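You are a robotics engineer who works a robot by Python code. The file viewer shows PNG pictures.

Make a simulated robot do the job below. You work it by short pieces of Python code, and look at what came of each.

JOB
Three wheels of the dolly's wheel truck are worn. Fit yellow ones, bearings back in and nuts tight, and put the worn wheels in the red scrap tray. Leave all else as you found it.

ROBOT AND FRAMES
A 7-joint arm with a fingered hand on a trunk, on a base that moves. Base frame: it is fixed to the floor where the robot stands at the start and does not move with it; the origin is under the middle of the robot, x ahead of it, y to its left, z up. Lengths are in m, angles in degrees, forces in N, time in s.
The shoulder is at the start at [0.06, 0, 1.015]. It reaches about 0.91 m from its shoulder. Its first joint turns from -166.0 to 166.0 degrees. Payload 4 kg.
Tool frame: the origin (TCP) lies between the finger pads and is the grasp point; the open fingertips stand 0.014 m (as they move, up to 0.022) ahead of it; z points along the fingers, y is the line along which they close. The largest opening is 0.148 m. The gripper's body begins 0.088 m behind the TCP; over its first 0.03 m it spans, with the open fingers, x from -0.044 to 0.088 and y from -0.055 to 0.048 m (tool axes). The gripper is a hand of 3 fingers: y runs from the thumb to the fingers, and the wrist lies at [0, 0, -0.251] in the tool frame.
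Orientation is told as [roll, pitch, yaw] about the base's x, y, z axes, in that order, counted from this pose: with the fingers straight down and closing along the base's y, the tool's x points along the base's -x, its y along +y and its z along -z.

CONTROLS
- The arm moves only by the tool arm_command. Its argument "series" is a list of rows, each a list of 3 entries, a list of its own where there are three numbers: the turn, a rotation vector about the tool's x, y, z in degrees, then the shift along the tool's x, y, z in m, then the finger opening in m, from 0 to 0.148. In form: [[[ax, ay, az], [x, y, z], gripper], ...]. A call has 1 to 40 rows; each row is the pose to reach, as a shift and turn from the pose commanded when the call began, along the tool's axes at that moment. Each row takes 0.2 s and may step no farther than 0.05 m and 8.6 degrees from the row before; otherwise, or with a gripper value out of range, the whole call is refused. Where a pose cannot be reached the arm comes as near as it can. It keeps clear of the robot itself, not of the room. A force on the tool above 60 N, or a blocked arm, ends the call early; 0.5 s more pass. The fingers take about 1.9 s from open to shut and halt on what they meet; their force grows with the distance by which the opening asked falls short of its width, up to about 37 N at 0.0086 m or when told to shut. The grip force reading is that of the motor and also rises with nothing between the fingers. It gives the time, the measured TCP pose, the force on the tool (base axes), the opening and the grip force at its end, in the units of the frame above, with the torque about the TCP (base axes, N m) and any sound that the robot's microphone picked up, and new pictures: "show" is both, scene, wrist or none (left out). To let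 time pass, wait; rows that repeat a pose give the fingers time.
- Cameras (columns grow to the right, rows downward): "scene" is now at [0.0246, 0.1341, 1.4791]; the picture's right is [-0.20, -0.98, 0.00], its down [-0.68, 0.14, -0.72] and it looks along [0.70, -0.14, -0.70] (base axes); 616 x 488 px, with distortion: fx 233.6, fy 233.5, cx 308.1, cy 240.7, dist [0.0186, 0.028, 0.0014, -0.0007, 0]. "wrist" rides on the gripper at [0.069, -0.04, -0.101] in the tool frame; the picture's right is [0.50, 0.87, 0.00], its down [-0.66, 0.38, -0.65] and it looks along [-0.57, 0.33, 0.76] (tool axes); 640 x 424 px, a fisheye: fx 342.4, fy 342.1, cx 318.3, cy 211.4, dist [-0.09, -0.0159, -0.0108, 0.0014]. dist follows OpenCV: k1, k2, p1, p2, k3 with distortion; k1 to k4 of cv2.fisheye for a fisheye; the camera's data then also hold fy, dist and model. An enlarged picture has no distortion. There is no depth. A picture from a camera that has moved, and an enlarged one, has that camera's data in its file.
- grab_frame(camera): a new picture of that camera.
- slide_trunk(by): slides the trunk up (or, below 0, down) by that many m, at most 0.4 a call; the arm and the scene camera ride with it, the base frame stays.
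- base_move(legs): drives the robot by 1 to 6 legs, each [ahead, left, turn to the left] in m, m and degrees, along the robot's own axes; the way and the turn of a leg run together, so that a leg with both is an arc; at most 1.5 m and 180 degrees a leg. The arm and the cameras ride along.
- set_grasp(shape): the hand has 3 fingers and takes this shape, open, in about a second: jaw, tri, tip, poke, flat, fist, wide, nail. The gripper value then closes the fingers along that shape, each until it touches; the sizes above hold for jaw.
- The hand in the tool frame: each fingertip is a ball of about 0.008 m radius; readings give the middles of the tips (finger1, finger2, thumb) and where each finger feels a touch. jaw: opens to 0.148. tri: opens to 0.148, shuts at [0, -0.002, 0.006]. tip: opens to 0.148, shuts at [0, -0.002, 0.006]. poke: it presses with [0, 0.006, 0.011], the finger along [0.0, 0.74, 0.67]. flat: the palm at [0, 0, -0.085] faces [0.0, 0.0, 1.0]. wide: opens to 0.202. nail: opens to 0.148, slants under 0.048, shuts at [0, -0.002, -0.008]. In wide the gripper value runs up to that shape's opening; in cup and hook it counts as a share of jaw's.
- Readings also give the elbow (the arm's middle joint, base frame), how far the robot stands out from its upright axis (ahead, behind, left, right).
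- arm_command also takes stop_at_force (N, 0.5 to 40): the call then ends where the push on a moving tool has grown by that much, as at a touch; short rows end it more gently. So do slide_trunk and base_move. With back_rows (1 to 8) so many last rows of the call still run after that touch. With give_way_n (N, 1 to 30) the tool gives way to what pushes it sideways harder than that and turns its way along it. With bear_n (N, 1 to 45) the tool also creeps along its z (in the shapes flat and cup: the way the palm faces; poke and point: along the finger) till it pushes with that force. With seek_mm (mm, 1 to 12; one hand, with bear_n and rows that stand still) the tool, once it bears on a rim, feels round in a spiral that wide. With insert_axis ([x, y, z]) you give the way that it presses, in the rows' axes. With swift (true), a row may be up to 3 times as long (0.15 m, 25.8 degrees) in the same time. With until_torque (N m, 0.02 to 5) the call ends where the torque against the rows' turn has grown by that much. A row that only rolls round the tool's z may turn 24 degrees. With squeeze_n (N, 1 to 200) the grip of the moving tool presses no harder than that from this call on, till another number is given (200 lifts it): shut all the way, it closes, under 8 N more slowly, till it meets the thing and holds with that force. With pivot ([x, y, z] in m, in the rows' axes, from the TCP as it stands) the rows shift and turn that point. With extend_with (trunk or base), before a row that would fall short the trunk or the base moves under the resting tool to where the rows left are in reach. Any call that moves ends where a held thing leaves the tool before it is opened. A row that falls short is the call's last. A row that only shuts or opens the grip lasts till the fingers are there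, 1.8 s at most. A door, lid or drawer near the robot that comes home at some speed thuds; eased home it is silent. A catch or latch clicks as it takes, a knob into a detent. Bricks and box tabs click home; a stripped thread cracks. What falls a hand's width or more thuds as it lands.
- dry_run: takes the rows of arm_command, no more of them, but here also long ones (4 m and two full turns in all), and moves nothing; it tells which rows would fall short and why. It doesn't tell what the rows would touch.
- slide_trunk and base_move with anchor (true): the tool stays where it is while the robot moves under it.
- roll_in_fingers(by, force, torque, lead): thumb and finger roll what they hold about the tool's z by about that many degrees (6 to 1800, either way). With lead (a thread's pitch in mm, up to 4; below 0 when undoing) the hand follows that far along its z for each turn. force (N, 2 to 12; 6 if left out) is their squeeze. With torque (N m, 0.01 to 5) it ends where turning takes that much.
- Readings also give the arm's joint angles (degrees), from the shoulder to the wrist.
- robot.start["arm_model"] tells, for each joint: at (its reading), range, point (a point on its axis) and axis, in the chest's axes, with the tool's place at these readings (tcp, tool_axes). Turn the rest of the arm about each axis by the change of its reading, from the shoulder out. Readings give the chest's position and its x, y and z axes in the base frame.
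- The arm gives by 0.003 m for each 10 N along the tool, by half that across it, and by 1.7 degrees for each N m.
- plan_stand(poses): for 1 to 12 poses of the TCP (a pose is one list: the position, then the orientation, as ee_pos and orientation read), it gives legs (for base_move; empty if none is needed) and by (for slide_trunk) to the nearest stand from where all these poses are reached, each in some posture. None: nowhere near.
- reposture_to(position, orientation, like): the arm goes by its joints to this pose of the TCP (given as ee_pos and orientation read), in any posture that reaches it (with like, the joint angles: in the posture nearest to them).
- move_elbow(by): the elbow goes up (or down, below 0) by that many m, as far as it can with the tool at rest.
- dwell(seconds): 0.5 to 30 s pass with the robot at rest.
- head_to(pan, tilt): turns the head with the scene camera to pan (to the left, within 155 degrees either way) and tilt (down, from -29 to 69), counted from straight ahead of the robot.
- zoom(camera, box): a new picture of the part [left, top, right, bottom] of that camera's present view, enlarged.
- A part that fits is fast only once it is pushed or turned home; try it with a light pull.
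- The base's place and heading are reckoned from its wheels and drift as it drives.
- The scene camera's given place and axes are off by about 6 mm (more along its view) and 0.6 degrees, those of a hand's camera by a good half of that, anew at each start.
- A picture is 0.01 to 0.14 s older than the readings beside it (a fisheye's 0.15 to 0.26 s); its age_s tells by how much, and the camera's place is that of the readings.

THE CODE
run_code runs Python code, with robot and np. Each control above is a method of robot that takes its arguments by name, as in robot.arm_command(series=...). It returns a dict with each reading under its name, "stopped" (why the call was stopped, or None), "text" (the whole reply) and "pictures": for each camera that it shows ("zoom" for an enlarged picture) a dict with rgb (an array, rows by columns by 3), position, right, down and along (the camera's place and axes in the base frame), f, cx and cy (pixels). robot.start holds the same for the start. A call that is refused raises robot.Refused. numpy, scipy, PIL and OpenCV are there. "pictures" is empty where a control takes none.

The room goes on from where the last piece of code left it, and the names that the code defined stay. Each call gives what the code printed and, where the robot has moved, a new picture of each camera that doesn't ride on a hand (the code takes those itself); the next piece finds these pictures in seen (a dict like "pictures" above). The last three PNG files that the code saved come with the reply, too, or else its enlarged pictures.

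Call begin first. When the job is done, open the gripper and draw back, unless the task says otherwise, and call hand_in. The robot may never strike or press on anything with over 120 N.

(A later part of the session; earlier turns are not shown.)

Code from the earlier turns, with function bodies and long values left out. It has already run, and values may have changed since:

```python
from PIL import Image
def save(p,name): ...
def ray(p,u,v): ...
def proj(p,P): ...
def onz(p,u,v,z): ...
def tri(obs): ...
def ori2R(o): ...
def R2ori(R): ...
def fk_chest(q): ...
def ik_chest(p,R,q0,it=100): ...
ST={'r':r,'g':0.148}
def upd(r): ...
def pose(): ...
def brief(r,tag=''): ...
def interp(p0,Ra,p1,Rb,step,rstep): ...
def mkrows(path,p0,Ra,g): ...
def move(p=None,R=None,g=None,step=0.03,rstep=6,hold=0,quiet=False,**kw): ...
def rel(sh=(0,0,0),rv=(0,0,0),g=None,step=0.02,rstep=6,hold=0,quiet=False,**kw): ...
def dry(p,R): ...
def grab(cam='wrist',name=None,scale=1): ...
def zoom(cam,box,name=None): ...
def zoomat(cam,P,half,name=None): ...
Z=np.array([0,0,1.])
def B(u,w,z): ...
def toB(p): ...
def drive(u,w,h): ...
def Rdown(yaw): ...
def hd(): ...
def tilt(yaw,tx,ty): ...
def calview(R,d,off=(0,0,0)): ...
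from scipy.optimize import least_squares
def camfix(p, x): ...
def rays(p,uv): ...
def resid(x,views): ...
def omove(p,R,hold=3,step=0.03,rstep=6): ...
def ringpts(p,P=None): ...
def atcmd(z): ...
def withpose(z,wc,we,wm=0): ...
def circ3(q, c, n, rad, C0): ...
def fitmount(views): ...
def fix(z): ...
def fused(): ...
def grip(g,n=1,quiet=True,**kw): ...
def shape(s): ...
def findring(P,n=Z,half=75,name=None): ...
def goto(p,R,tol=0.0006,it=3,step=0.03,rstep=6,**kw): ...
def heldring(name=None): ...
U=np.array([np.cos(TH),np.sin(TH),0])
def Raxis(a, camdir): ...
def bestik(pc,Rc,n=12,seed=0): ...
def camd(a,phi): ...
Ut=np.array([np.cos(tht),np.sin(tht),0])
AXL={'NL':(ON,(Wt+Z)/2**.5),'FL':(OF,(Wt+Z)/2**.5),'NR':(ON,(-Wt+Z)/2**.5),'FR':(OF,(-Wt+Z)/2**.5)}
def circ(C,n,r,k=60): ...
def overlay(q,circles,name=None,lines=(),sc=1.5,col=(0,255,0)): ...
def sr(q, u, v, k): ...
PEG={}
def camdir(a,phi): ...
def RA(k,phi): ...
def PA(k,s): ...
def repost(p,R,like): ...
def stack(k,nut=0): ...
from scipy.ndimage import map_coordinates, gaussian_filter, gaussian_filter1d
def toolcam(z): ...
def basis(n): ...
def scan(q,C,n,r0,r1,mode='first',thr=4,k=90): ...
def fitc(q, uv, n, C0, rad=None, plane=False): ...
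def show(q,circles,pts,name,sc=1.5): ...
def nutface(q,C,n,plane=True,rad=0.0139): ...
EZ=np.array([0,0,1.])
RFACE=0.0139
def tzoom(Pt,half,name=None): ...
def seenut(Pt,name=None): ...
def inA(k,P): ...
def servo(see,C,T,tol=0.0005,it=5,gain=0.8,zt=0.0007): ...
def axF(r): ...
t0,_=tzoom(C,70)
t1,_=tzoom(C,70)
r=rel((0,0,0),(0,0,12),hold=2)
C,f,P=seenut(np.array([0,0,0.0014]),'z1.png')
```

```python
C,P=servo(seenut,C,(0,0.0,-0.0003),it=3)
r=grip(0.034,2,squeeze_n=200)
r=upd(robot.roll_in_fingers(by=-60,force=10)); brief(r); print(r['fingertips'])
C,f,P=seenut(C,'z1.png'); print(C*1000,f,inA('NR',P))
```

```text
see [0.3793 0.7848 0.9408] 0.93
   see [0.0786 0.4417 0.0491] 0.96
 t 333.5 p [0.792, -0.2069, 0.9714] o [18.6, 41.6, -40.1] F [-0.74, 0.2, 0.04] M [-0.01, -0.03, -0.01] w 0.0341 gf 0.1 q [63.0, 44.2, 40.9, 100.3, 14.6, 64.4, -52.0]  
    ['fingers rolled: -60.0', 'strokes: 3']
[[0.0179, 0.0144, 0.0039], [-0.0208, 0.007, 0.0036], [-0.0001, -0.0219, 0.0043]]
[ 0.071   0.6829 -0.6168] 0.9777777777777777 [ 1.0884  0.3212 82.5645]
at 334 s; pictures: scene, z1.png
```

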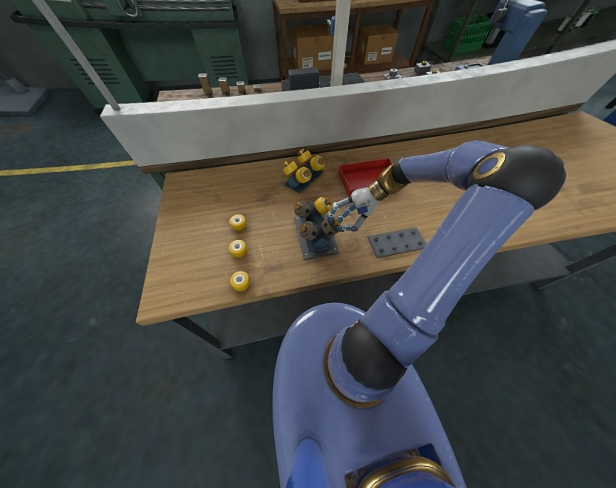

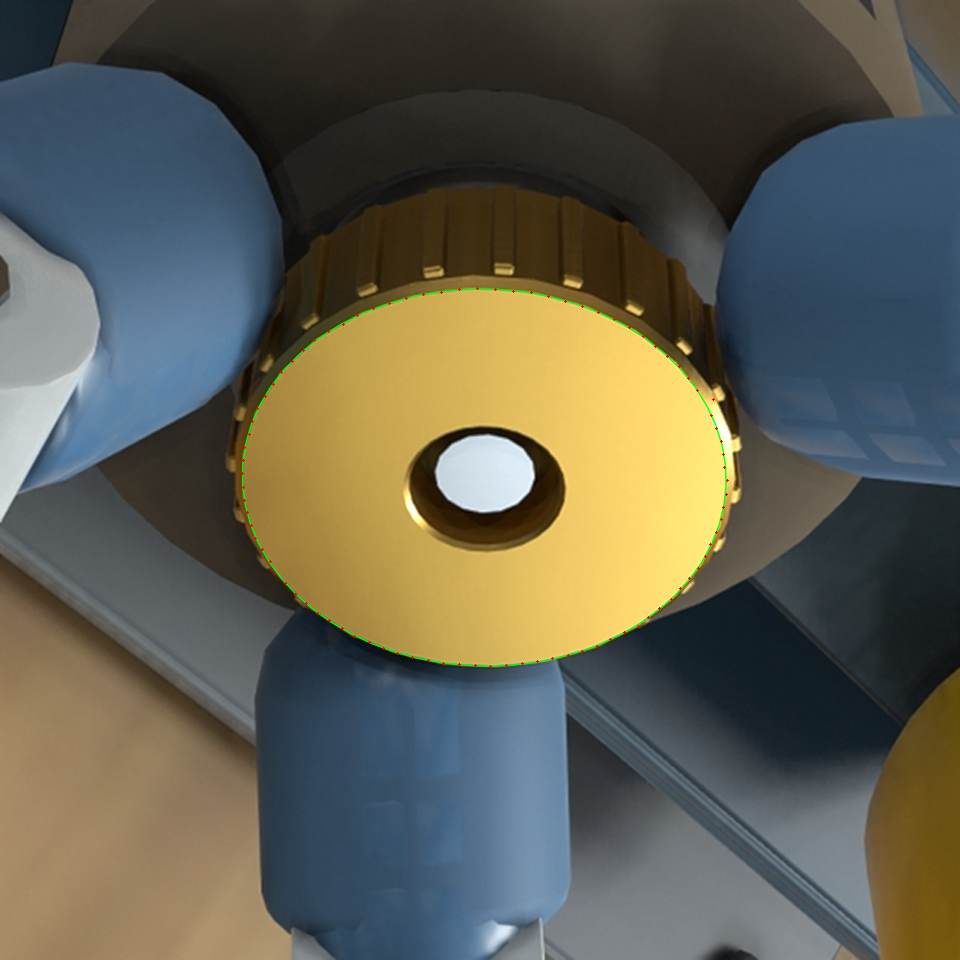

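```python
def nutstate(C,name=None):
    t,q=tzoom(C,70); C=np.array(C,float)
    C,r_,f,uv=nutface(t,C,EZ,True,RFACE); C,r_,f,uv=nutface(t,C,EZ,False,RFACE)
    g=t['rgb'].astype(float).mean(2); az=np.radians(np.arange(-75,15,0.25)); prof=[]
    for dz,rad in [(0.0008,0.0147),(0.001,0.0148),(0.0012,0.0149)]:
        P=C+np.c_[rad*np.cos(az),rad*np.sin(az),np.full(len(az),dz)]; p=proj(t,P); prof.append(map_coordinates(g,[p[:,1],p[:,0]],order=1))
    pr=np.mean(prof,0); pr=pr-gaussian_filter1d(pr,40); ph=np.degrees(np.angle((pr*np.exp(24j*az)).sum()))/24
    if name: show(t,[(C,EZ,r_)],uv,name)
    # axle tip depth below the face
    dep=None
    try:
        Ct=C+EZ*0.0012
        for it in range(2):
            uv2=scan(t,Ct,EZ,0.0005,0.004,'first',5,k=40); Ct,rt,ft=fitc(t,uv2,EZ,Ct,0.0028,True)
        o=t['position']; d=(Ct-o); s_=np.linalg.lstsq(np.c_[d,-EZ],C-o,rcond=None)[0]; dep=(round(s_[1]*1000,2),round(rt*1000,2),round(ft,2))
    except Exception as ex: dep=str(ex)[:30]
    return C,f,q['tp']+q['tR']@C,ph,dep,q['tR']
def handaz(k,R):
    a=AXL[k][1]; z=-a; return np.degrees(np.arctan2(np.cross(Ut,R[:,0])@z,Ut@R[:,0]))
def nutrep(k,C,name=None):
    C,f,P,ph,dep,R=nutstate(C,name); print('nut tool',C*1000,round(f,2),'axle',inA(k,P),'hand az',round(handaz(k,R),1),'rib',round((ph+handaz(k,R))%15,1),'tip depth',dep); return C
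C=nutrep('NR',C)
r=upd(robot.roll_in_fingers(by=-100,force=12,torque=0.8,lead=-1.25)); brief(r); print(r['fingertips'])
C=nutrep('NR',C,'z1.png')
```

```text
nut tool [ 0.0503  0.6914 -0.5934] 0.99 axle [ 1.1034  0.3045 82.5412] hand az -109.6 rib 0.2 tip depth (np.float64(1.51), np.float64(2.87), 1.0)
 t 341.2 p [0.7954, -0.2057, 0.9728] o [40.8, -20.5, 45.3] F [-0.72, 0.51, 0.88] M [0.02, 0.0, 0.0] w 0.0361 gf 0.1 q [75.1, 56.6, 62.7, 99.7, -6.4, 63.5, -134.0]  
    ['touch: [-, [-0.0202, 0.0156, 0.0151], -]', 'fingers rolled: -100.0', 'strokes: 2']
[[0.0235, 0.0132, 0.0057], [-0.0231, 0.0122, 0.0067], [0.0004, -0.0274, 0.0064]]
nut tool [ 2.2046  1.2757 -0.5915] 0.89 axle [ 0.8694  0.3321 83.7419] hand az 150.3 rib 1.4 tip depth (np.float64(1.74), np.float64(2.85), 0.97)
at 341 s; pictures: scene, z1.png
```

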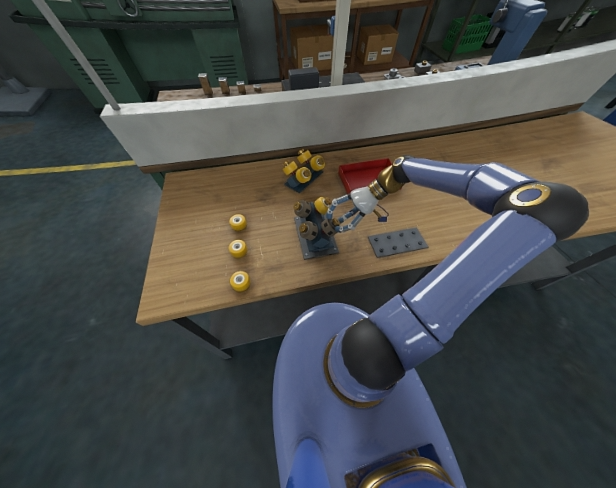

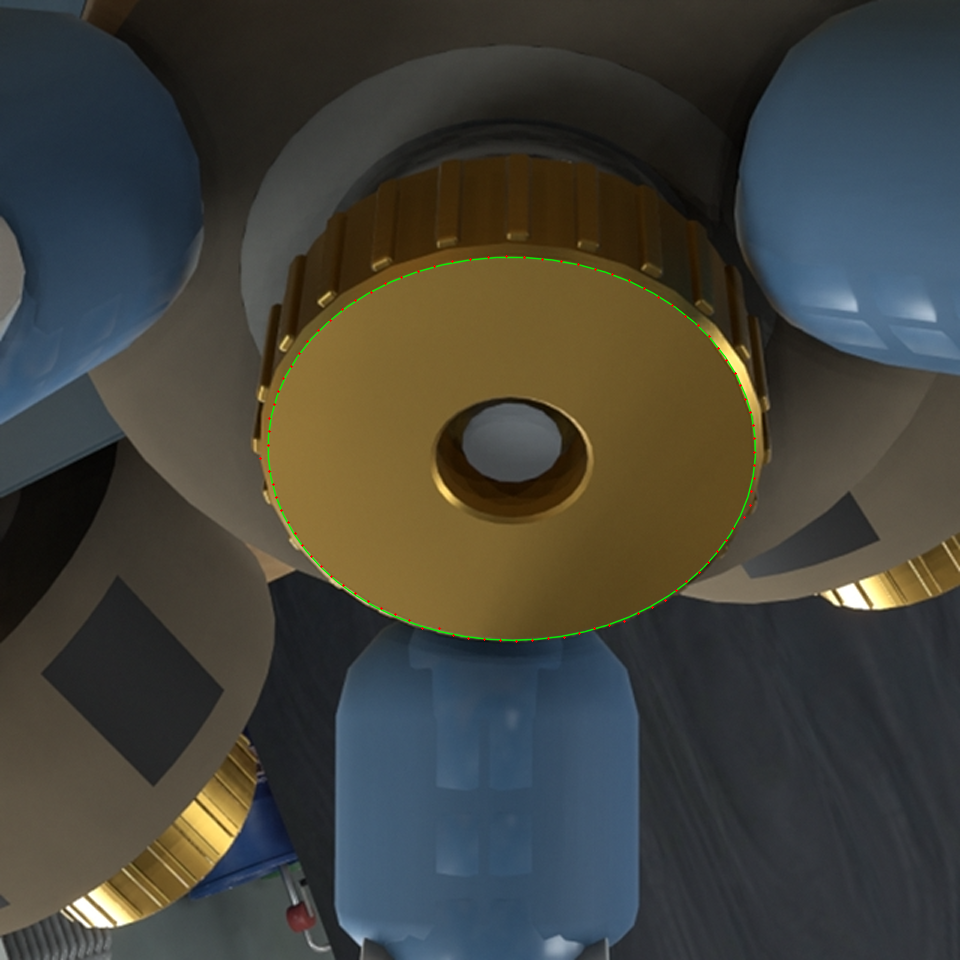

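```python
grip(0.046,2)
rel((0,0,-0.003),quiet=True)
r=move(PA('NR',0.088),RA('NR',60),hold=2)
C,P=servo(seenut,np.array([0,0,0.004]),(0,0.0,0.0005),it=4)
C=nutrep('NR',C)
grip(0.036,2)
r=upd(robot.roll_in_fingers(by=-360,force=6,lead=-1.25)); brief(r); print(r['fingertips'])
C=nutrep('NR',C,'z1.png')
```

```text
t 347.0 p [0.7942, -0.2107, 0.975] o [-0.4, 45.1, -66.8] F [-0.67, 0.09, -0.39] M [0.0, 0.02, -0.02] w 0.0443 gf 0.0 q [57.2, 41.5, 32.3, 99.3, 20.6, 67.3, -37.4]  
    ["joints allow a turn about the tool's z of: [230.0, -200.0]"]
   see [0.5259 0.264  2.5473] 0.93
   see [ 1.1203 -0.0751  1.0568] 0.96
   see [ 0.5177  0.7365 -0.0323] 0.92
   see [-0.0023  0.6727  0.4667] 0.96
   see [-0.5488  0.658   0.9992] 0.93
nut tool [-0.5654  0.6699  1.0134] 0.91 axle [ 1.4485  0.7059 84.2207] hand az -90.1 rib 2.1 tip depth (np.float64(1.76), np.float64(2.86), 0.97)
 t 375.4 p [0.7956, -0.2086, 0.9753] o [0.2, -44.7, 113.2] F [-0.05, 0.21, 0.06] M [0.02, -0.01, 0.03] w 0.0375 gf 0.0 q [81.8, 76.6, 83.5, 99.8, -32.9, 71.0, -172.5]  
    ['fingers rolled: -360.0', 'strokes: 3']
[[0.0232, 0.013, 0.0067], [-0.0227, 0.0132, 0.0053], [-0.0002, -0.0259, 0.0061]]
nut tool [0.1784 0.7751 0.8704] 0.81 axle [ 1.1126  0.0515 85.1957] hand az 90.1 rib 4.4 tip depth (np.float64(2.98), np.float64(2.79), 0.6)
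at 375 s; pictures: scene, z1.png
```

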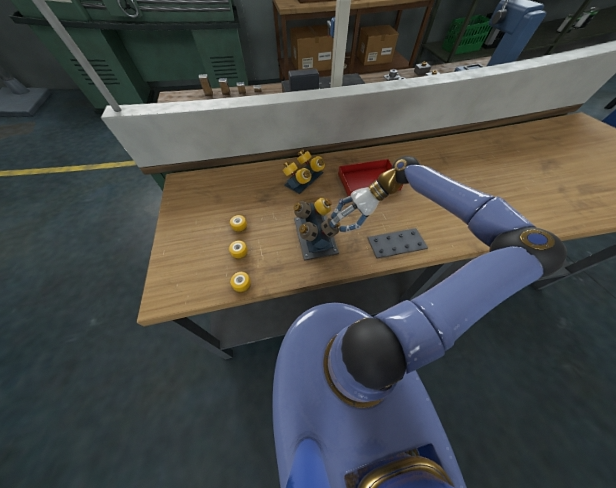

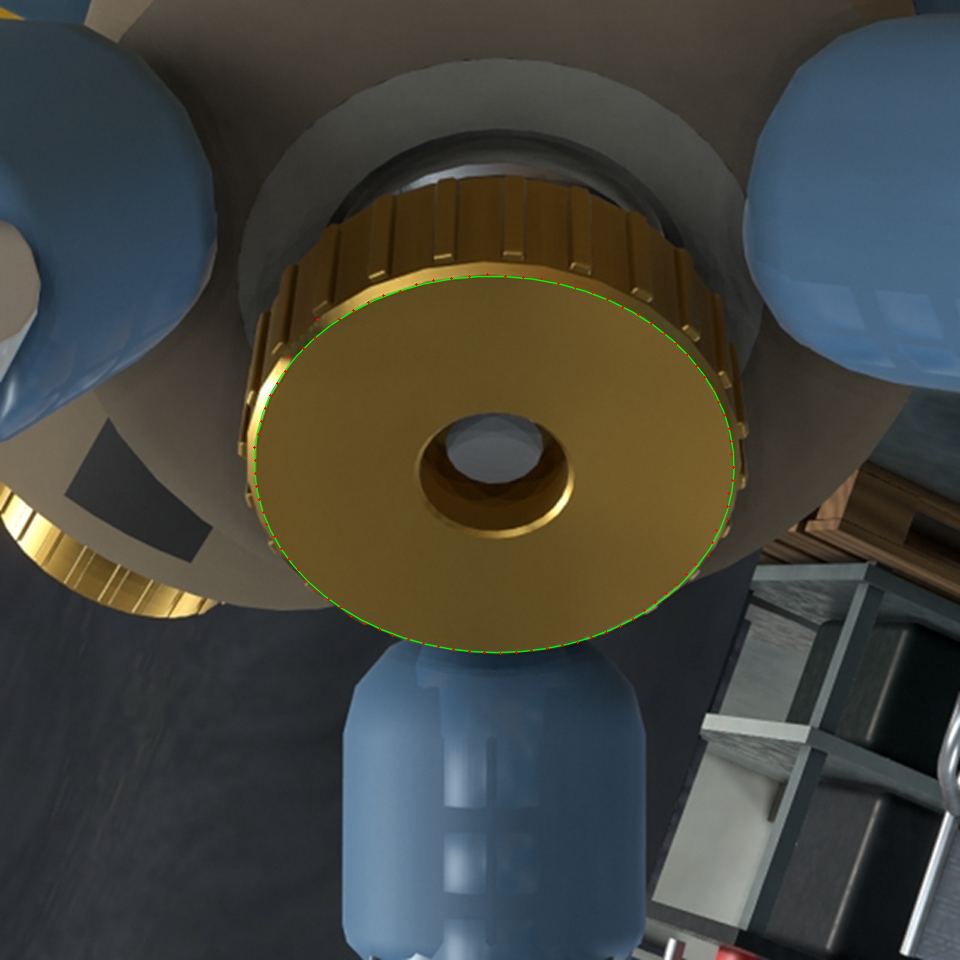

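```python
def RAZ(k,az):
    a=AXL[k][1]; z=-a; x=Ut*np.cos(np.radians(az))+np.cross(z,Ut)*np.sin(np.radians(az)); return np.array([x,np.cross(z,x),z]).T
def turn_to(k,az,quiet=True):
    # az is continuous here: track it by the wrist's joint
    cur=handaz(k,pose()[1]); d=(az-cur+180)%360-180
    q7=ST['r']['joint angles'][6]
    if q7+d>150: d-=360
    if q7+d<-150: d+=360
    if q7<-120 and d<-10: d+=360
    if q7>120 and d>10: d-=360
    return rel((0,0,0),(0,0,d),rstep=12,hold=2,quiet=quiet)
grip(0.046,2)
r=rel((0,0,0),(0,0,135),rstep=12,quiet=True); r=rel((0,0,0),(0,0,135),rstep=12,hold=2)
print(handaz('NR',pose()[1]))
C,P=servo(seenut,np.array([0,0,0.001]),(0,0.0,0.0005),it=3)
grip(0.036,2)
r=upd(robot.roll_in_fingers(by=-720,force=6,lead=-1.25)); brief(r); print(r['fingertips'])
C=nutrep('NR',C,'z1.png')
```

```text
t 381.9 p [0.7951, -0.2098, 0.9751] o [-44.5, -0.4, -156.6] F [0.13, 0.07, 0.17] M [-0.01, 0.03, 0.01] w 0.0461 gf 0.0 q [49.2, 38.9, 21.3, 99.6, 27.2, 69.0, 47.2]  
    ["joints allow a turn about the tool's z of: [140.0, -290.0]"]
0.24913748271555347
   see [-0.4298  0.2465  2.0176] 0.93
   see [-0.8337 -0.1857  0.5075] 0.92
   see [ 0.2275 -0.103   0.1706] 0.91
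 t 434.9 p [0.7949, -0.2106, 0.9745] o [44.5, 0.0, 23.8] F [0.04, -0.1, 0.25] M [0.0, -0.01, 0.02] w 0.0346 gf 0.1 q [75.2, 56.7, 62.3, 99.7, -7.0, 63.8, -104.7]  
    ['fingers rolled: -720.0', 'strokes: 5']
[[0.0223, 0.013, 0.0063], [-0.0218, 0.0133, 0.0063], [0.0004, -0.0263, 0.0054]]
nut tool [ 0.0461  0.1934 -0.3216] 0.87 axle [ 0.4816 -0.1606 87.8277] hand az 179.6 rib 3.5 tip depth (np.float64(1.25), np.float64(1.69), 0.32)
at 435 s; pictures: scene, z1.png
```

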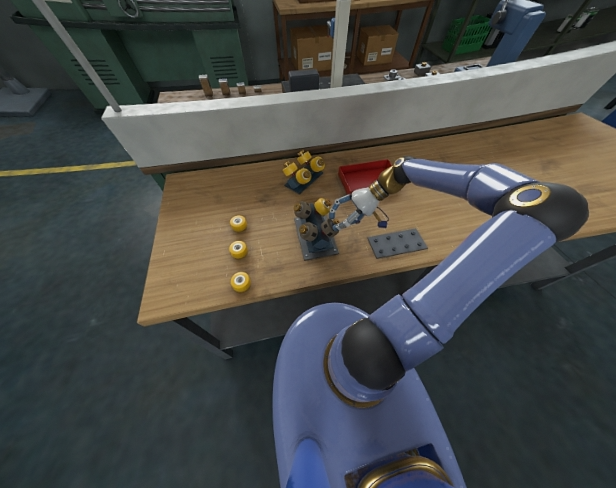

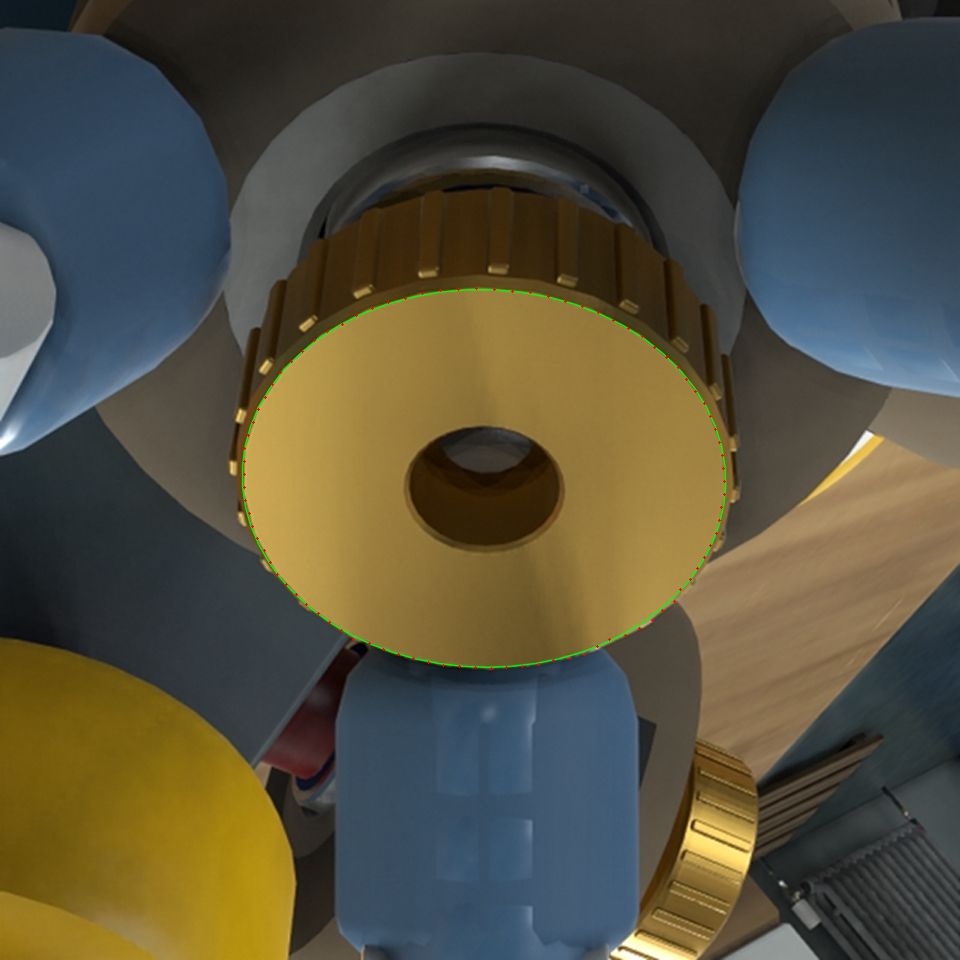

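```python
grip(0.044,2)
r=rel((0,0,0),(0,0,90),rstep=12,quiet=True); r=rel((0,0,0),(0,0,90),rstep=12,hold=2,quiet=True)
C,P=servo(seenut,np.array([0,0,0.0]),(0,0.0,0.0005),it=3)
grip(0.036,2)
r=upd(robot.roll_in_fingers(by=-720,force=6,lead=-1.25)); brief(r); print(r['fingertips'])
C=nutrep('NR',C,'z1.png')
zoomat('scene',PA('NR',0.08),50,'z2.png');
```

```text
see [ 0.1209 -0.1101  0.376 ] 0.83
 t 463.9 p [0.7978, -0.2153, 0.9797] o [-0.1, -44.4, 114.1] F [0.1, -0.7, 0.4] M [0.03, 0.03, -0.02] w 0.0247 gf 4.5 q [82.1, 80.5, 87.9, 98.6, -37.3, 75.1, -169.6] STOP it has come off its thread and is still held
    ['touch: [[0.0122, 0.0069, 0.0062], [-0.0132, 0.0065, 0.0058], [-0.0003, -0.0133, 0.0061]]', 'fingers rolled: -450.0', 'strokes: 3', 'stopped: it has come off its thread and is still held']
[[0.0164, 0.01, 0.0059], [-0.018, 0.0107, 0.0063], [0.0001, -0.0198, 0.0059]]
nut tool [-0.3946  0.1245 -0.1316] 0.9 axle [ 1.3895 -0.6126 94.1666] hand az 89.5 rib 6.7 tip depth too many indices for array: ar
at 464 s; pictures: scene, z1.png, z2.png
```

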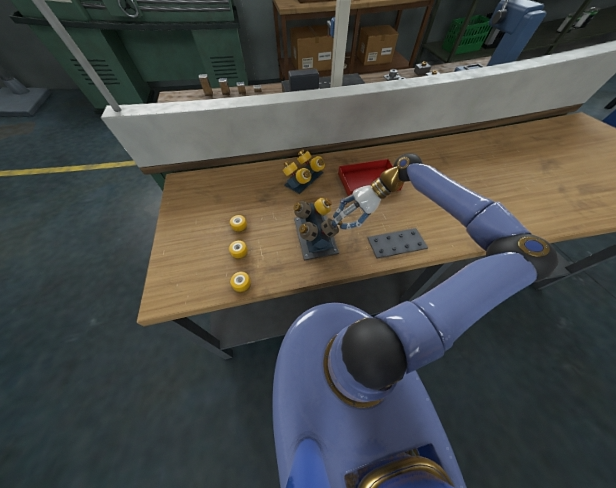

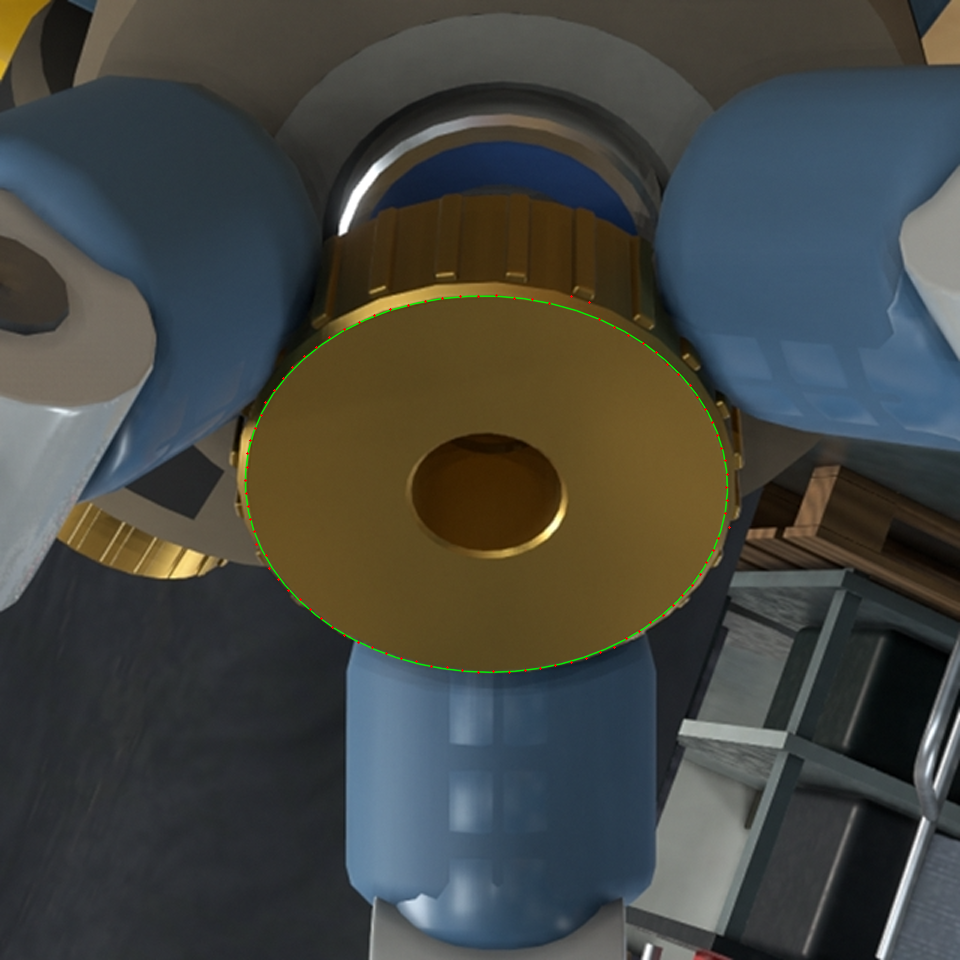

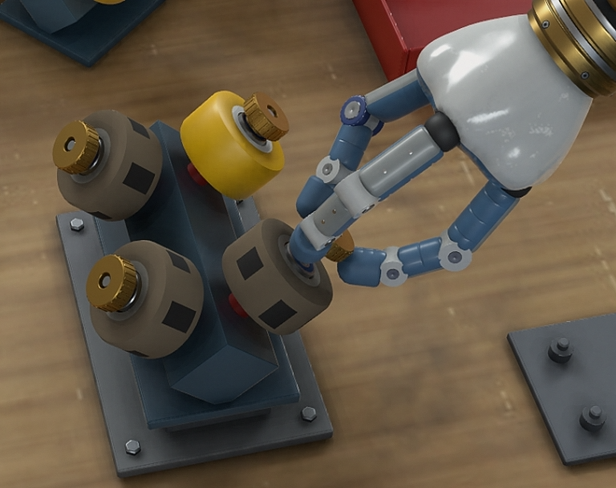

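```python
ST['g']=0.0
r=rel((0,0,-0.008),step=0.002,hold=1,squeeze_n=7)
r=rel((0,0,-0.04),step=0.01,hold=1)
r=rel((0,0,0),(0,0,90),rstep=10,quiet=True); r=rel((0,0,0),(0,0,90),rstep=10,hold=2)
C,f,P=seenut(np.array([0,0,0.0])); print(C*1000,f)
q=fix(zoomat('wrist',PA('NR',0.07),70,'z1.png'))
zoomat('scene',PA('NR',0.08),40,'z2.png');
```

```text
t 465.2 p [0.8015, -0.2194, 0.9862] o [-0.2, -44.4, 114.1] F [-0.1, -0.5, 0.2] M [-0.01, 0.02, 0.04] w 0.024 gf 5.0 q [82.2, 83.6, 91.7, 97.6, -40.4, 78.6, -166.9]  
    ['touch: [[0.0115, 0.0064, 0.007], [-0.0128, 0.0071, 0.0059], [-0.0003, -0.0136, 0.006]]', "joints allow a turn about the tool's z of: [360.0, -20.0]"]
 t 466.4 p [0.811, -0.2454, 1.0149] o [-0.1, -44.5, 114.2] F [-0.8, 0.5, -0.5] M [0.0, -0.02, -0.04] w 0.024 gf 5.0 q [82.6, 85.2, 96.7, 92.9, -41.6, 85.8, -166.6]  
    ['touch: [[0.012, 0.0075, 0.0058], [-0.0129, 0.0075, 0.0059], [0.0002, -0.0134, 0.0057]]', "joints allow a turn about the tool's z of: [360.0, -20.0]"]
 t 471.4 p [0.8111, -0.2453, 1.0148] o [0.4, 44.6, -65.4] F [-0.15, -0.19, -0.19] M [0.03, -0.03, -0.04] w 0.0244 gf 4.7 q [73.4, 50.1, 55.6, 92.8, 1.6, 72.8, -22.6]  
    ['touch: [[0.012, 0.0076, 0.0065], [-0.0132, 0.0066, 0.0061], [-0.0003, -0.0153, 0.0058]]', "joints allow a turn about the tool's z of: [220.0, -200.0]"]
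[-0.8429 -0.1715  0.5253] 0.7
at 471 s; pictures: scene, z1.png, z2.png
```

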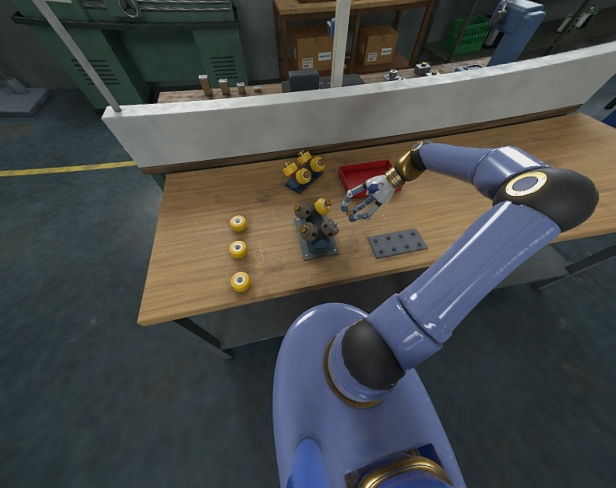

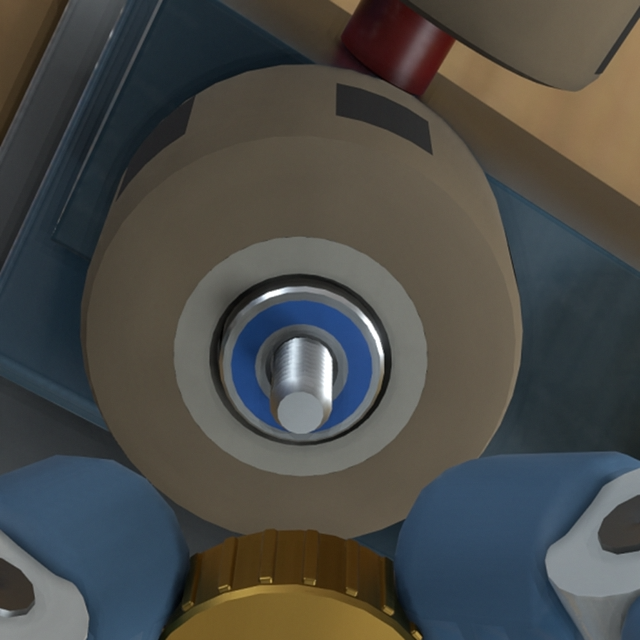

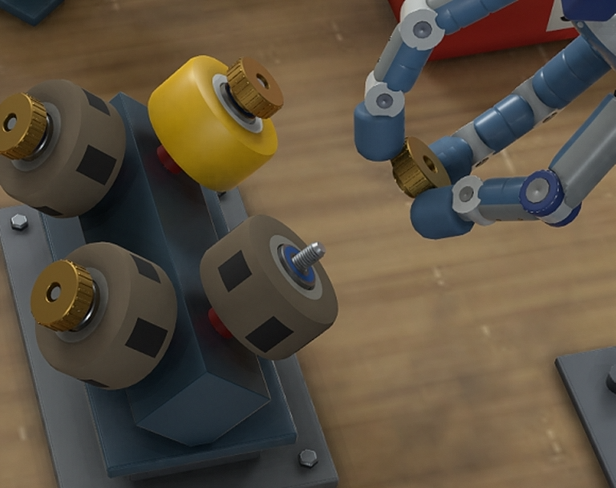

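```python
def fit5(q,uv,C0,n0,rad):
    o,d=rays(q,uv); e1,e2=basis(n0)
    def un(x):
        n=n0+e1*x[3]/20+e2*x[4]/20; return C0+x[:3]/1000,n/np.linalg.norm(n)
    def f(x):
        C,n=un(x); P=o+d*(((C-o)@n)/(d@n))[:,None]; return (np.linalg.norm(P-C,axis=1)-rad)*1000
    s=least_squares(f,np.zeros(5),loss='soft_l1',f_scale=0.1); s=least_squares(f,s.x,loss='cauchy',f_scale=0.05)
    C,n=un(s.x); return C,n,float(np.mean(np.abs(s.fun)<0.12))
def heldnut(name=None,C=(0,0,0.0005)):
    C=np.array(C,float); t,q=tzoom(C,70)
    C,r_,f,uv=nutface(t,C,EZ,True,RFACE); C,n,f=fit5(t,uv,C,EZ,RFACE)
    uv=scan(t,C,n,0.008,0.017,'first',3.0,k=180); C,n,f=fit5(t,uv,C,n,RFACE)
    if name: show(t,[(C,n,RFACE),(C,n,0.0045)],uv,name)
    print('held nut',C*1000,'tilt',np.degrees(n[:2]),round(f,2)); return C,n
# smooth the peg grid
Pm=np.array([PEG[k] for k in ['n0','n1','n2','n3','f0','f1','f2','f3']]); G=np.array([[1,i,j] for j in (0,1) for i in range(4)],float)
co=np.linalg.lstsq(G,Pm,rcond=None)[0]; print(co)
for (k,gv) in zip(['n0','n1','n2','n3','f0','f1','f2','f3'],G): PEG[k]=gv@co; PEG[k][2]=0.8665
RV=Raxis(Z,-U)
heldnut()
r=move(PEG['f0']+Z*0.15,RV,quiet=True,step=0.02,rstep=4)
goto(PEG['f0']+Z*0.045,RV,step=0.02,it=1)
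Cn,nn=heldnut('z1.png')
t,q=tzoom(np.array([0,0,0.045]),55)
def pegc(P,n=Z): return [(P,n,0.0025),(P-n*0.001,n,0.0035),(P-n*0.0055,n,0.007)]
overlay(q,pegc(PEG['f0']),'z2.png');
```

```text
[[ 0.787  -0.3815  0.8666]
 [ 0.02   -0.0457 -0.0002]
 [ 0.046   0.0198  0.    ]]
held nut [-0.6942 -0.2933  0.3277] tilt [0.6422 0.9745] 0.92
goto err [ 0.295  -0.3523 -0.3369] [-0.2158  0.0679 -0.1104] q [71.3, 44.3, 51.6, 107.5, -44.9, 51.2, -53.7]
held nut [-0.3726  0.0009  0.3472] tilt [0.2362 0.8805] 0.86
at 478 s; pictures: scene, z1.png, z2.png
```

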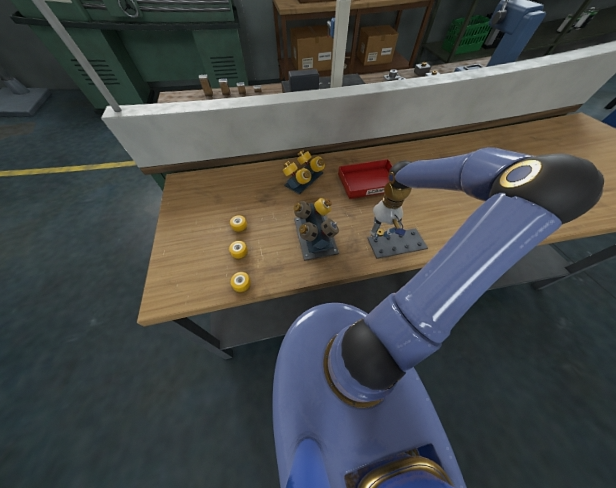

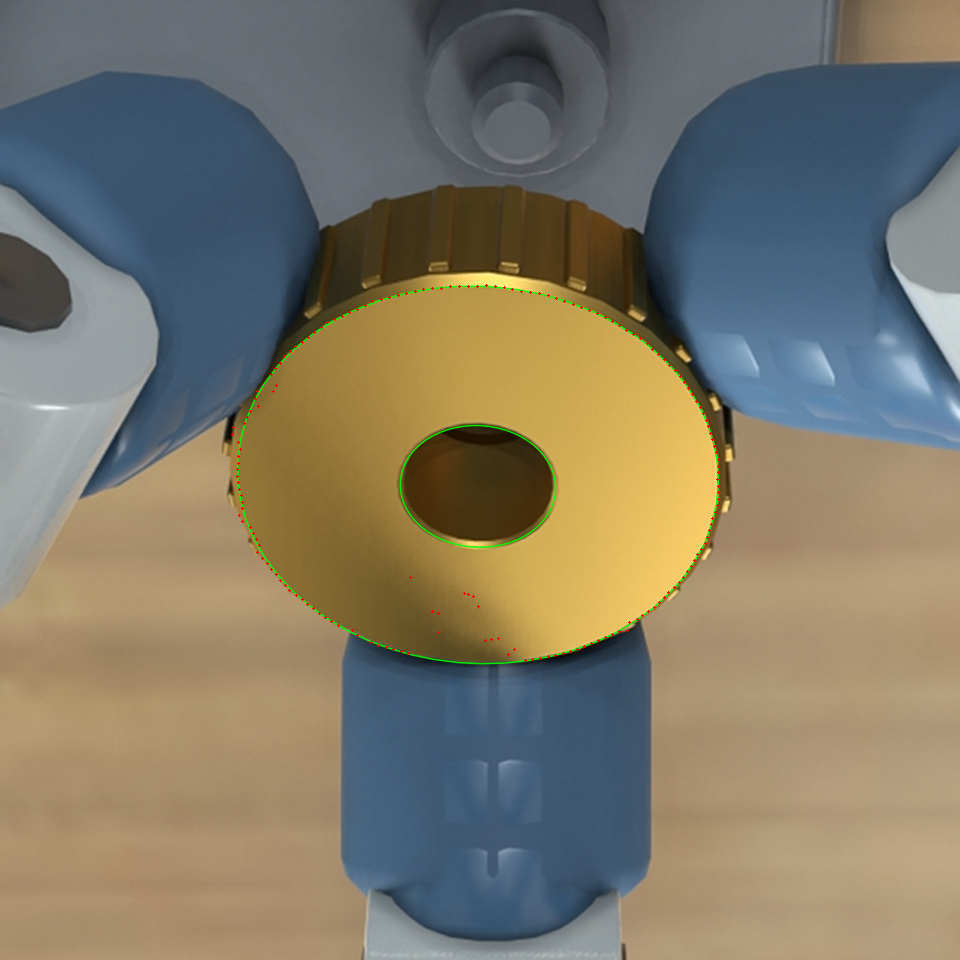

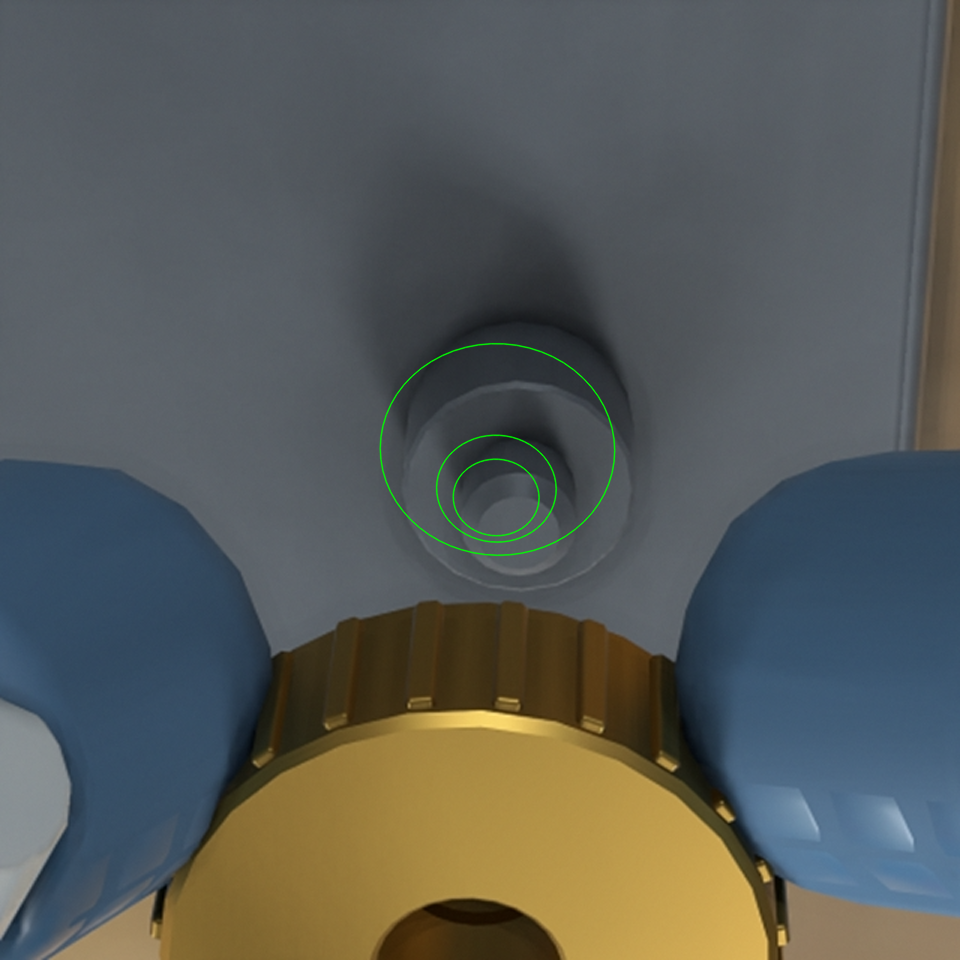

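```python
from scipy.optimize import minimize
def gradim(q,sig):
    im=gaussian_filter(np.log(q['rgb'].astype(float)+20),(sig,sig,0)); return np.gradient(im,axis=1),np.gradient(im,axis=0)
def modelpts(q,C,n,model,k=48):
    # model rows: (depth along n, radius, a0, a1); azimuth 0 faces the camera
    v=q['position']-C; e1=v-n*(v@n); e1/=np.linalg.norm(e1); e2=np.cross(n,e1); P=[];D=[]
    for dz,rad,a0,a1 in model:
        t=np.radians(np.linspace(a0,a1,max(6,int(k*(a1-a0)/360)),endpoint=False)); d=np.outer(np.cos(t),e1)+np.outer(np.sin(t),e2)
        P.append(n*dz+rad*d); D.append(-np.outer(np.sin(t),e1)+np.outer(np.cos(t),e2))
    return np.vstack(P),np.vstack(D)
def escore(q,G,C,P,D,cap):
    uv=proj(q,C+P); tv=proj(q,C+P+D*1e-4)-uv; tv/=np.linalg.norm(tv,axis=1)[:,None]
    s=0
    for c in range(3):
        gx=map_coordinates(G[0][...,c],[uv[:,1],uv[:,0]],order=1); gy=map_coordinates(G[1][...,c],[uv[:,1],uv[:,0]],order=1)
        s=s+(gx*tv[:,1]-gy*tv[:,0])**2
    return np.mean(np.tanh(np.sqrt(s)/cap))
def mfit(q,C0,n,model,rng=0.004,depth=True,cap=0.03):
    P,D=modelpts(q,C0,n,model); e1,e2=basis(n); G=gradim(q,2.0); best=(-1,None)
    for a in np.arange(-rng,rng+1e-9,0.0003):
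        for b in np.arange(-rng,rng+1e-9,0.0003):
            s=escore(q,G,C0+e1*a+e2*b,P,D,cap)
            if s>best[0]: best=(s,C0+e1*a+e2*b)
    C=best[1]; G=gradim(q,1.0); P,D=modelpts(q,C,n,model,120); v=C-q['position']; v/=np.linalg.norm(v)
    def un(x): return C+(e1*x[0]*0.2+e2*x[1]*0.2+(v*x[2]*1.5 if depth else 0))/1000
    s=minimize(lambda x:-escore(q,G,un(x),P,D,cap*2),np.zeros(3),method='Nelder-Mead',options=dict(initial_simplex=np.vstack([np.zeros(3),np.eye(3)]),xatol=0.02,fatol=1e-5))
    return un(s.x),-s.fun
def mshow(q,C,n,model,name,sc=1.5):
    P,D=modelpts(q,C,n,model,100); show(q,[],proj(q,C+P),name,sc)
PEGM=[(0,0.0025,0,360),(0.001,0.0035,90,270),(0.0053,0.0068,0,360)]
C0=q['tR'].T@(PEG['f0']-q['tp']); Cp,s=mfit(t,C0,EZ,PEGM,depth=False); print(C0*1000,Cp*1000,s)
# read the sizes
for dz,r0,r1 in [(0,0.0015,0.003),(0.001,0.003,0.004),(0.0053,0.006,0.0078)]:
    uv=scan(t,Cp+EZ*dz,EZ,r0,r1,'max',1.0); C_,r_,f=fitc(t,uv,EZ,Cp+EZ*dz,(r0+r1)/2,True); print((C_-Cp)*1000,r_*1000,f)
mshow(t,Cp,EZ,PEGM,'z1.png')
```

```text
[ 0.3092  0.4835 44.6618] [-1.0206  2.7309 44.6618] 0.6334632888519136
[-0.2787  0.1273  0.    ] 2.5953130038097556 0.7534246575342466
[-0.0559  0.054   1.    ] 3.4114784102311275 0.9195402298850575
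[-0.0625  0.0594  5.3   ] 7.017326884924951 0.7619047619047619
at 478 s; pictures: z1.png
```

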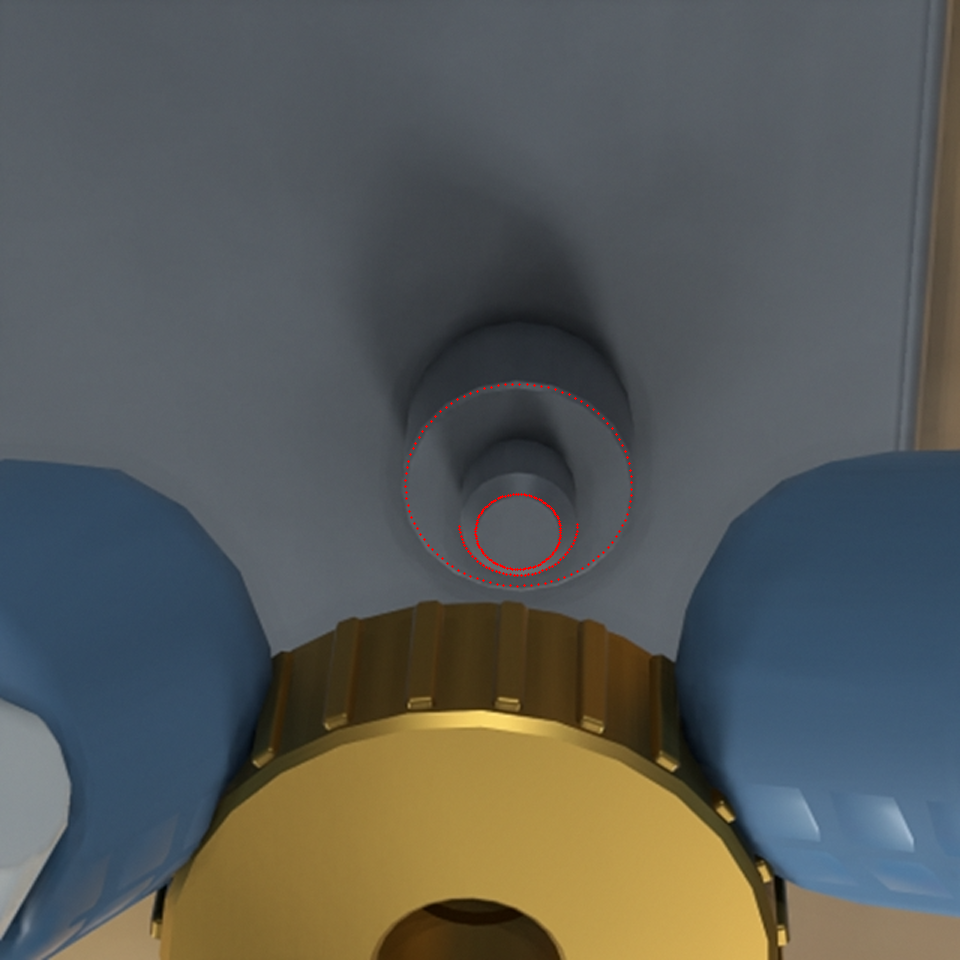

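```python
PEGM=[(0,0.0025,0,360),(0.001,0.0034,0,360),(0.0053,0.007,0,360)]
def seepeg(Pt,name=None):
    t,q=tzoom(Pt,55); C0=np.array(Pt,float)
    # slide along the ray onto the known height of the peg tips
    zt=(q['tp'][2]-0.8665)/-q['tR'][2,2]; C0[2]=zt
    C,s=mfit(t,C0,EZ,PEGM,depth=False)
    if name: mshow(t,C,EZ,PEGM,name)
    P=q['tp']+q['tR']@C; print('     peg base',toB(P)); return C,s,P
Cp,P=servo(seepeg,Cp,(-0.0003,0.0002,0.042),it=4,zt=0.002)
print(toB(PEG['f0']))
r=rel((0,0,Cp[2]-0.0145-0.003),step=0.008,hold=1)
r=rel((0,0,0.012),step=0.001,stop_at_force=2)
print(fused()[0])
zoomat('scene',PEG['f0']+Z*0.01,30,'z2.png'); Cn,nn=heldnut('z1.png')
```

```text
peg base [ 0.6344 -0.6509  0.8665]
   see [-1.103   2.7665 44.6635] 0.72
     peg base [ 0.6316 -0.652   0.8665]
   see [-0.7108 -0.0905 41.6927] 0.7
     peg base [ 0.6325 -0.6517  0.8665]
   see [ 0.7241 -1.1747 41.5006] 0.69
     peg base [ 0.6324 -0.652   0.8665]
   see [-0.5203  0.5174 42.5847] 0.73
[ 0.632  -0.6522  0.8665]
 t 481.6 p [0.8335, -0.3611, 0.8829] o [0.2, 0.0, -7.7] F [-0.9, 1.2, -1.0] M [-0.01, 0.01, 0.03] w 0.023 gf 7.2 q [69.3, 46.9, 48.6, 107.9, -47.4, 47.7, -52.0]  
    ['touch: [[0.0114, 0.0069, 0.0059], [-0.0133, 0.0068, 0.0064], [0.0006, -0.0136, 0.0054]]', "joints allow a turn about the tool's z of: [310.0, -130.0]"]
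 t 483.9 p [0.8334, -0.3614, 0.877] o [0.2, 0.0, -7.7] F [-0.7, 0.0, 2.3] M [-0.02, 0.02, 0.04] w 0.0238 gf 5.6 q [68.8, 47.4, 47.8, 108.1, -48.0, 46.9, -51.5] STOP stopped in row 9: the force on the tool changed by as much as was asked; the commanded pose now lies on the row's line, as far along as the tool got
    ['touch: [[0.0112, 0.0076, 0.0059], [-0.0137, 0.0079, 0.0056], [-0.0007, -0.0138, 0.0057]]', "joints allow a turn about the tool's z of: [310.0, -130.0]", "stopped in row 9: the force on the tool changed by as much as was asked; the commanded pose now lies on the row's line, as far along as the tool got"]
[ 0.8324 -0.3619  0.8771]
held nut [-0.3531  0.5091 -0.0528] tilt [0.007  0.1953] 0.85
at 484 s; pictures: scene, z2.png, z1.png
```

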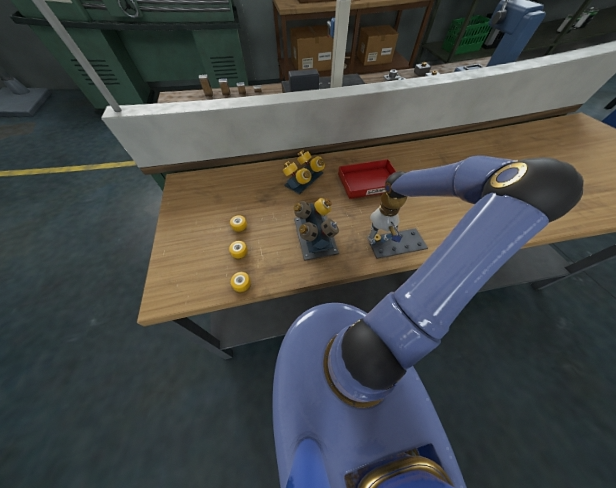

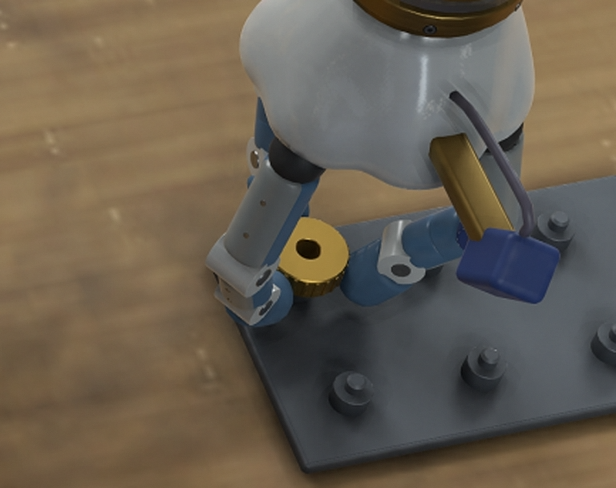

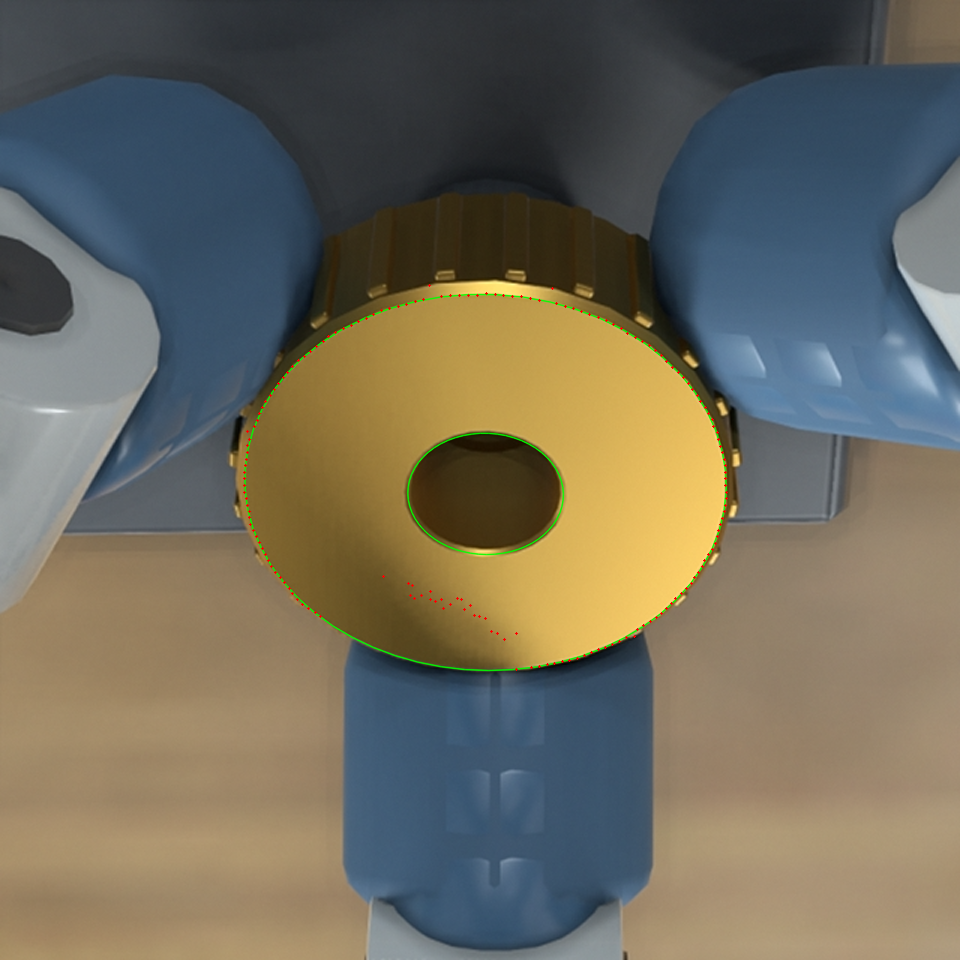

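```python
r=grip(0.042,3,quiet=False)
C,f,P=seenut(np.array([0,0,0.001])); print(C*1000,toB(P))
r=rel((0,0,-0.03),step=0.01,hold=2,quiet=True)
C,f,P=seenut(np.array([0,0,0.031]),'z1.png'); print(C*1000,toB(P))
NUTP={'f0':P}
r=rel((0,0,-0.10),step=0.03,quiet=True)
shape('nail'); grip(0.03,3)
r=move(PA('NR',0.15),RA('NR',60),hold=2)
zoomat('scene',PA('NR',0.13),50,'z2.png');
```

```text
t 485.4 p [0.8318, -0.3596, 0.8768] o [0.2, 0.0, -7.7] F [-0.17, -0.17, 0.52] M [-0.01, -0.03, 0.01] w 0.0402 gf 0.1 q [68.8, 47.3, 47.8, 108.4, -48.0, 46.7, -51.3]  
    ["joints allow a turn about the tool's z of: [310.0, -130.0]"]
   tips [[0.0245, 0.0141, 0.0055], [-0.0249, 0.0151, 0.0063], [0.0005, -0.029, 0.006]]
[-0.7761  0.4606 -0.1777] [ 0.632  -0.65    0.8765]
[-0.4886  0.1547 30.7622] [ 0.6318 -0.6509  0.8772]
 t 494.6 p [0.8134, -0.2513, 1.0217] o [0.0, 45.0, -66.7] F [-0.26, 0.77, 0.26] M [0.01, -0.03, -0.02] w 0.0307 gf 0.1 q [73.5, 49.2, 54.5, 91.9, 3.3, 73.9, -23.1]  
    ["joints allow a turn about the tool's z of: [220.0, -200.0]"]
at 495 s; pictures: scene, z1.png, z2.png
```

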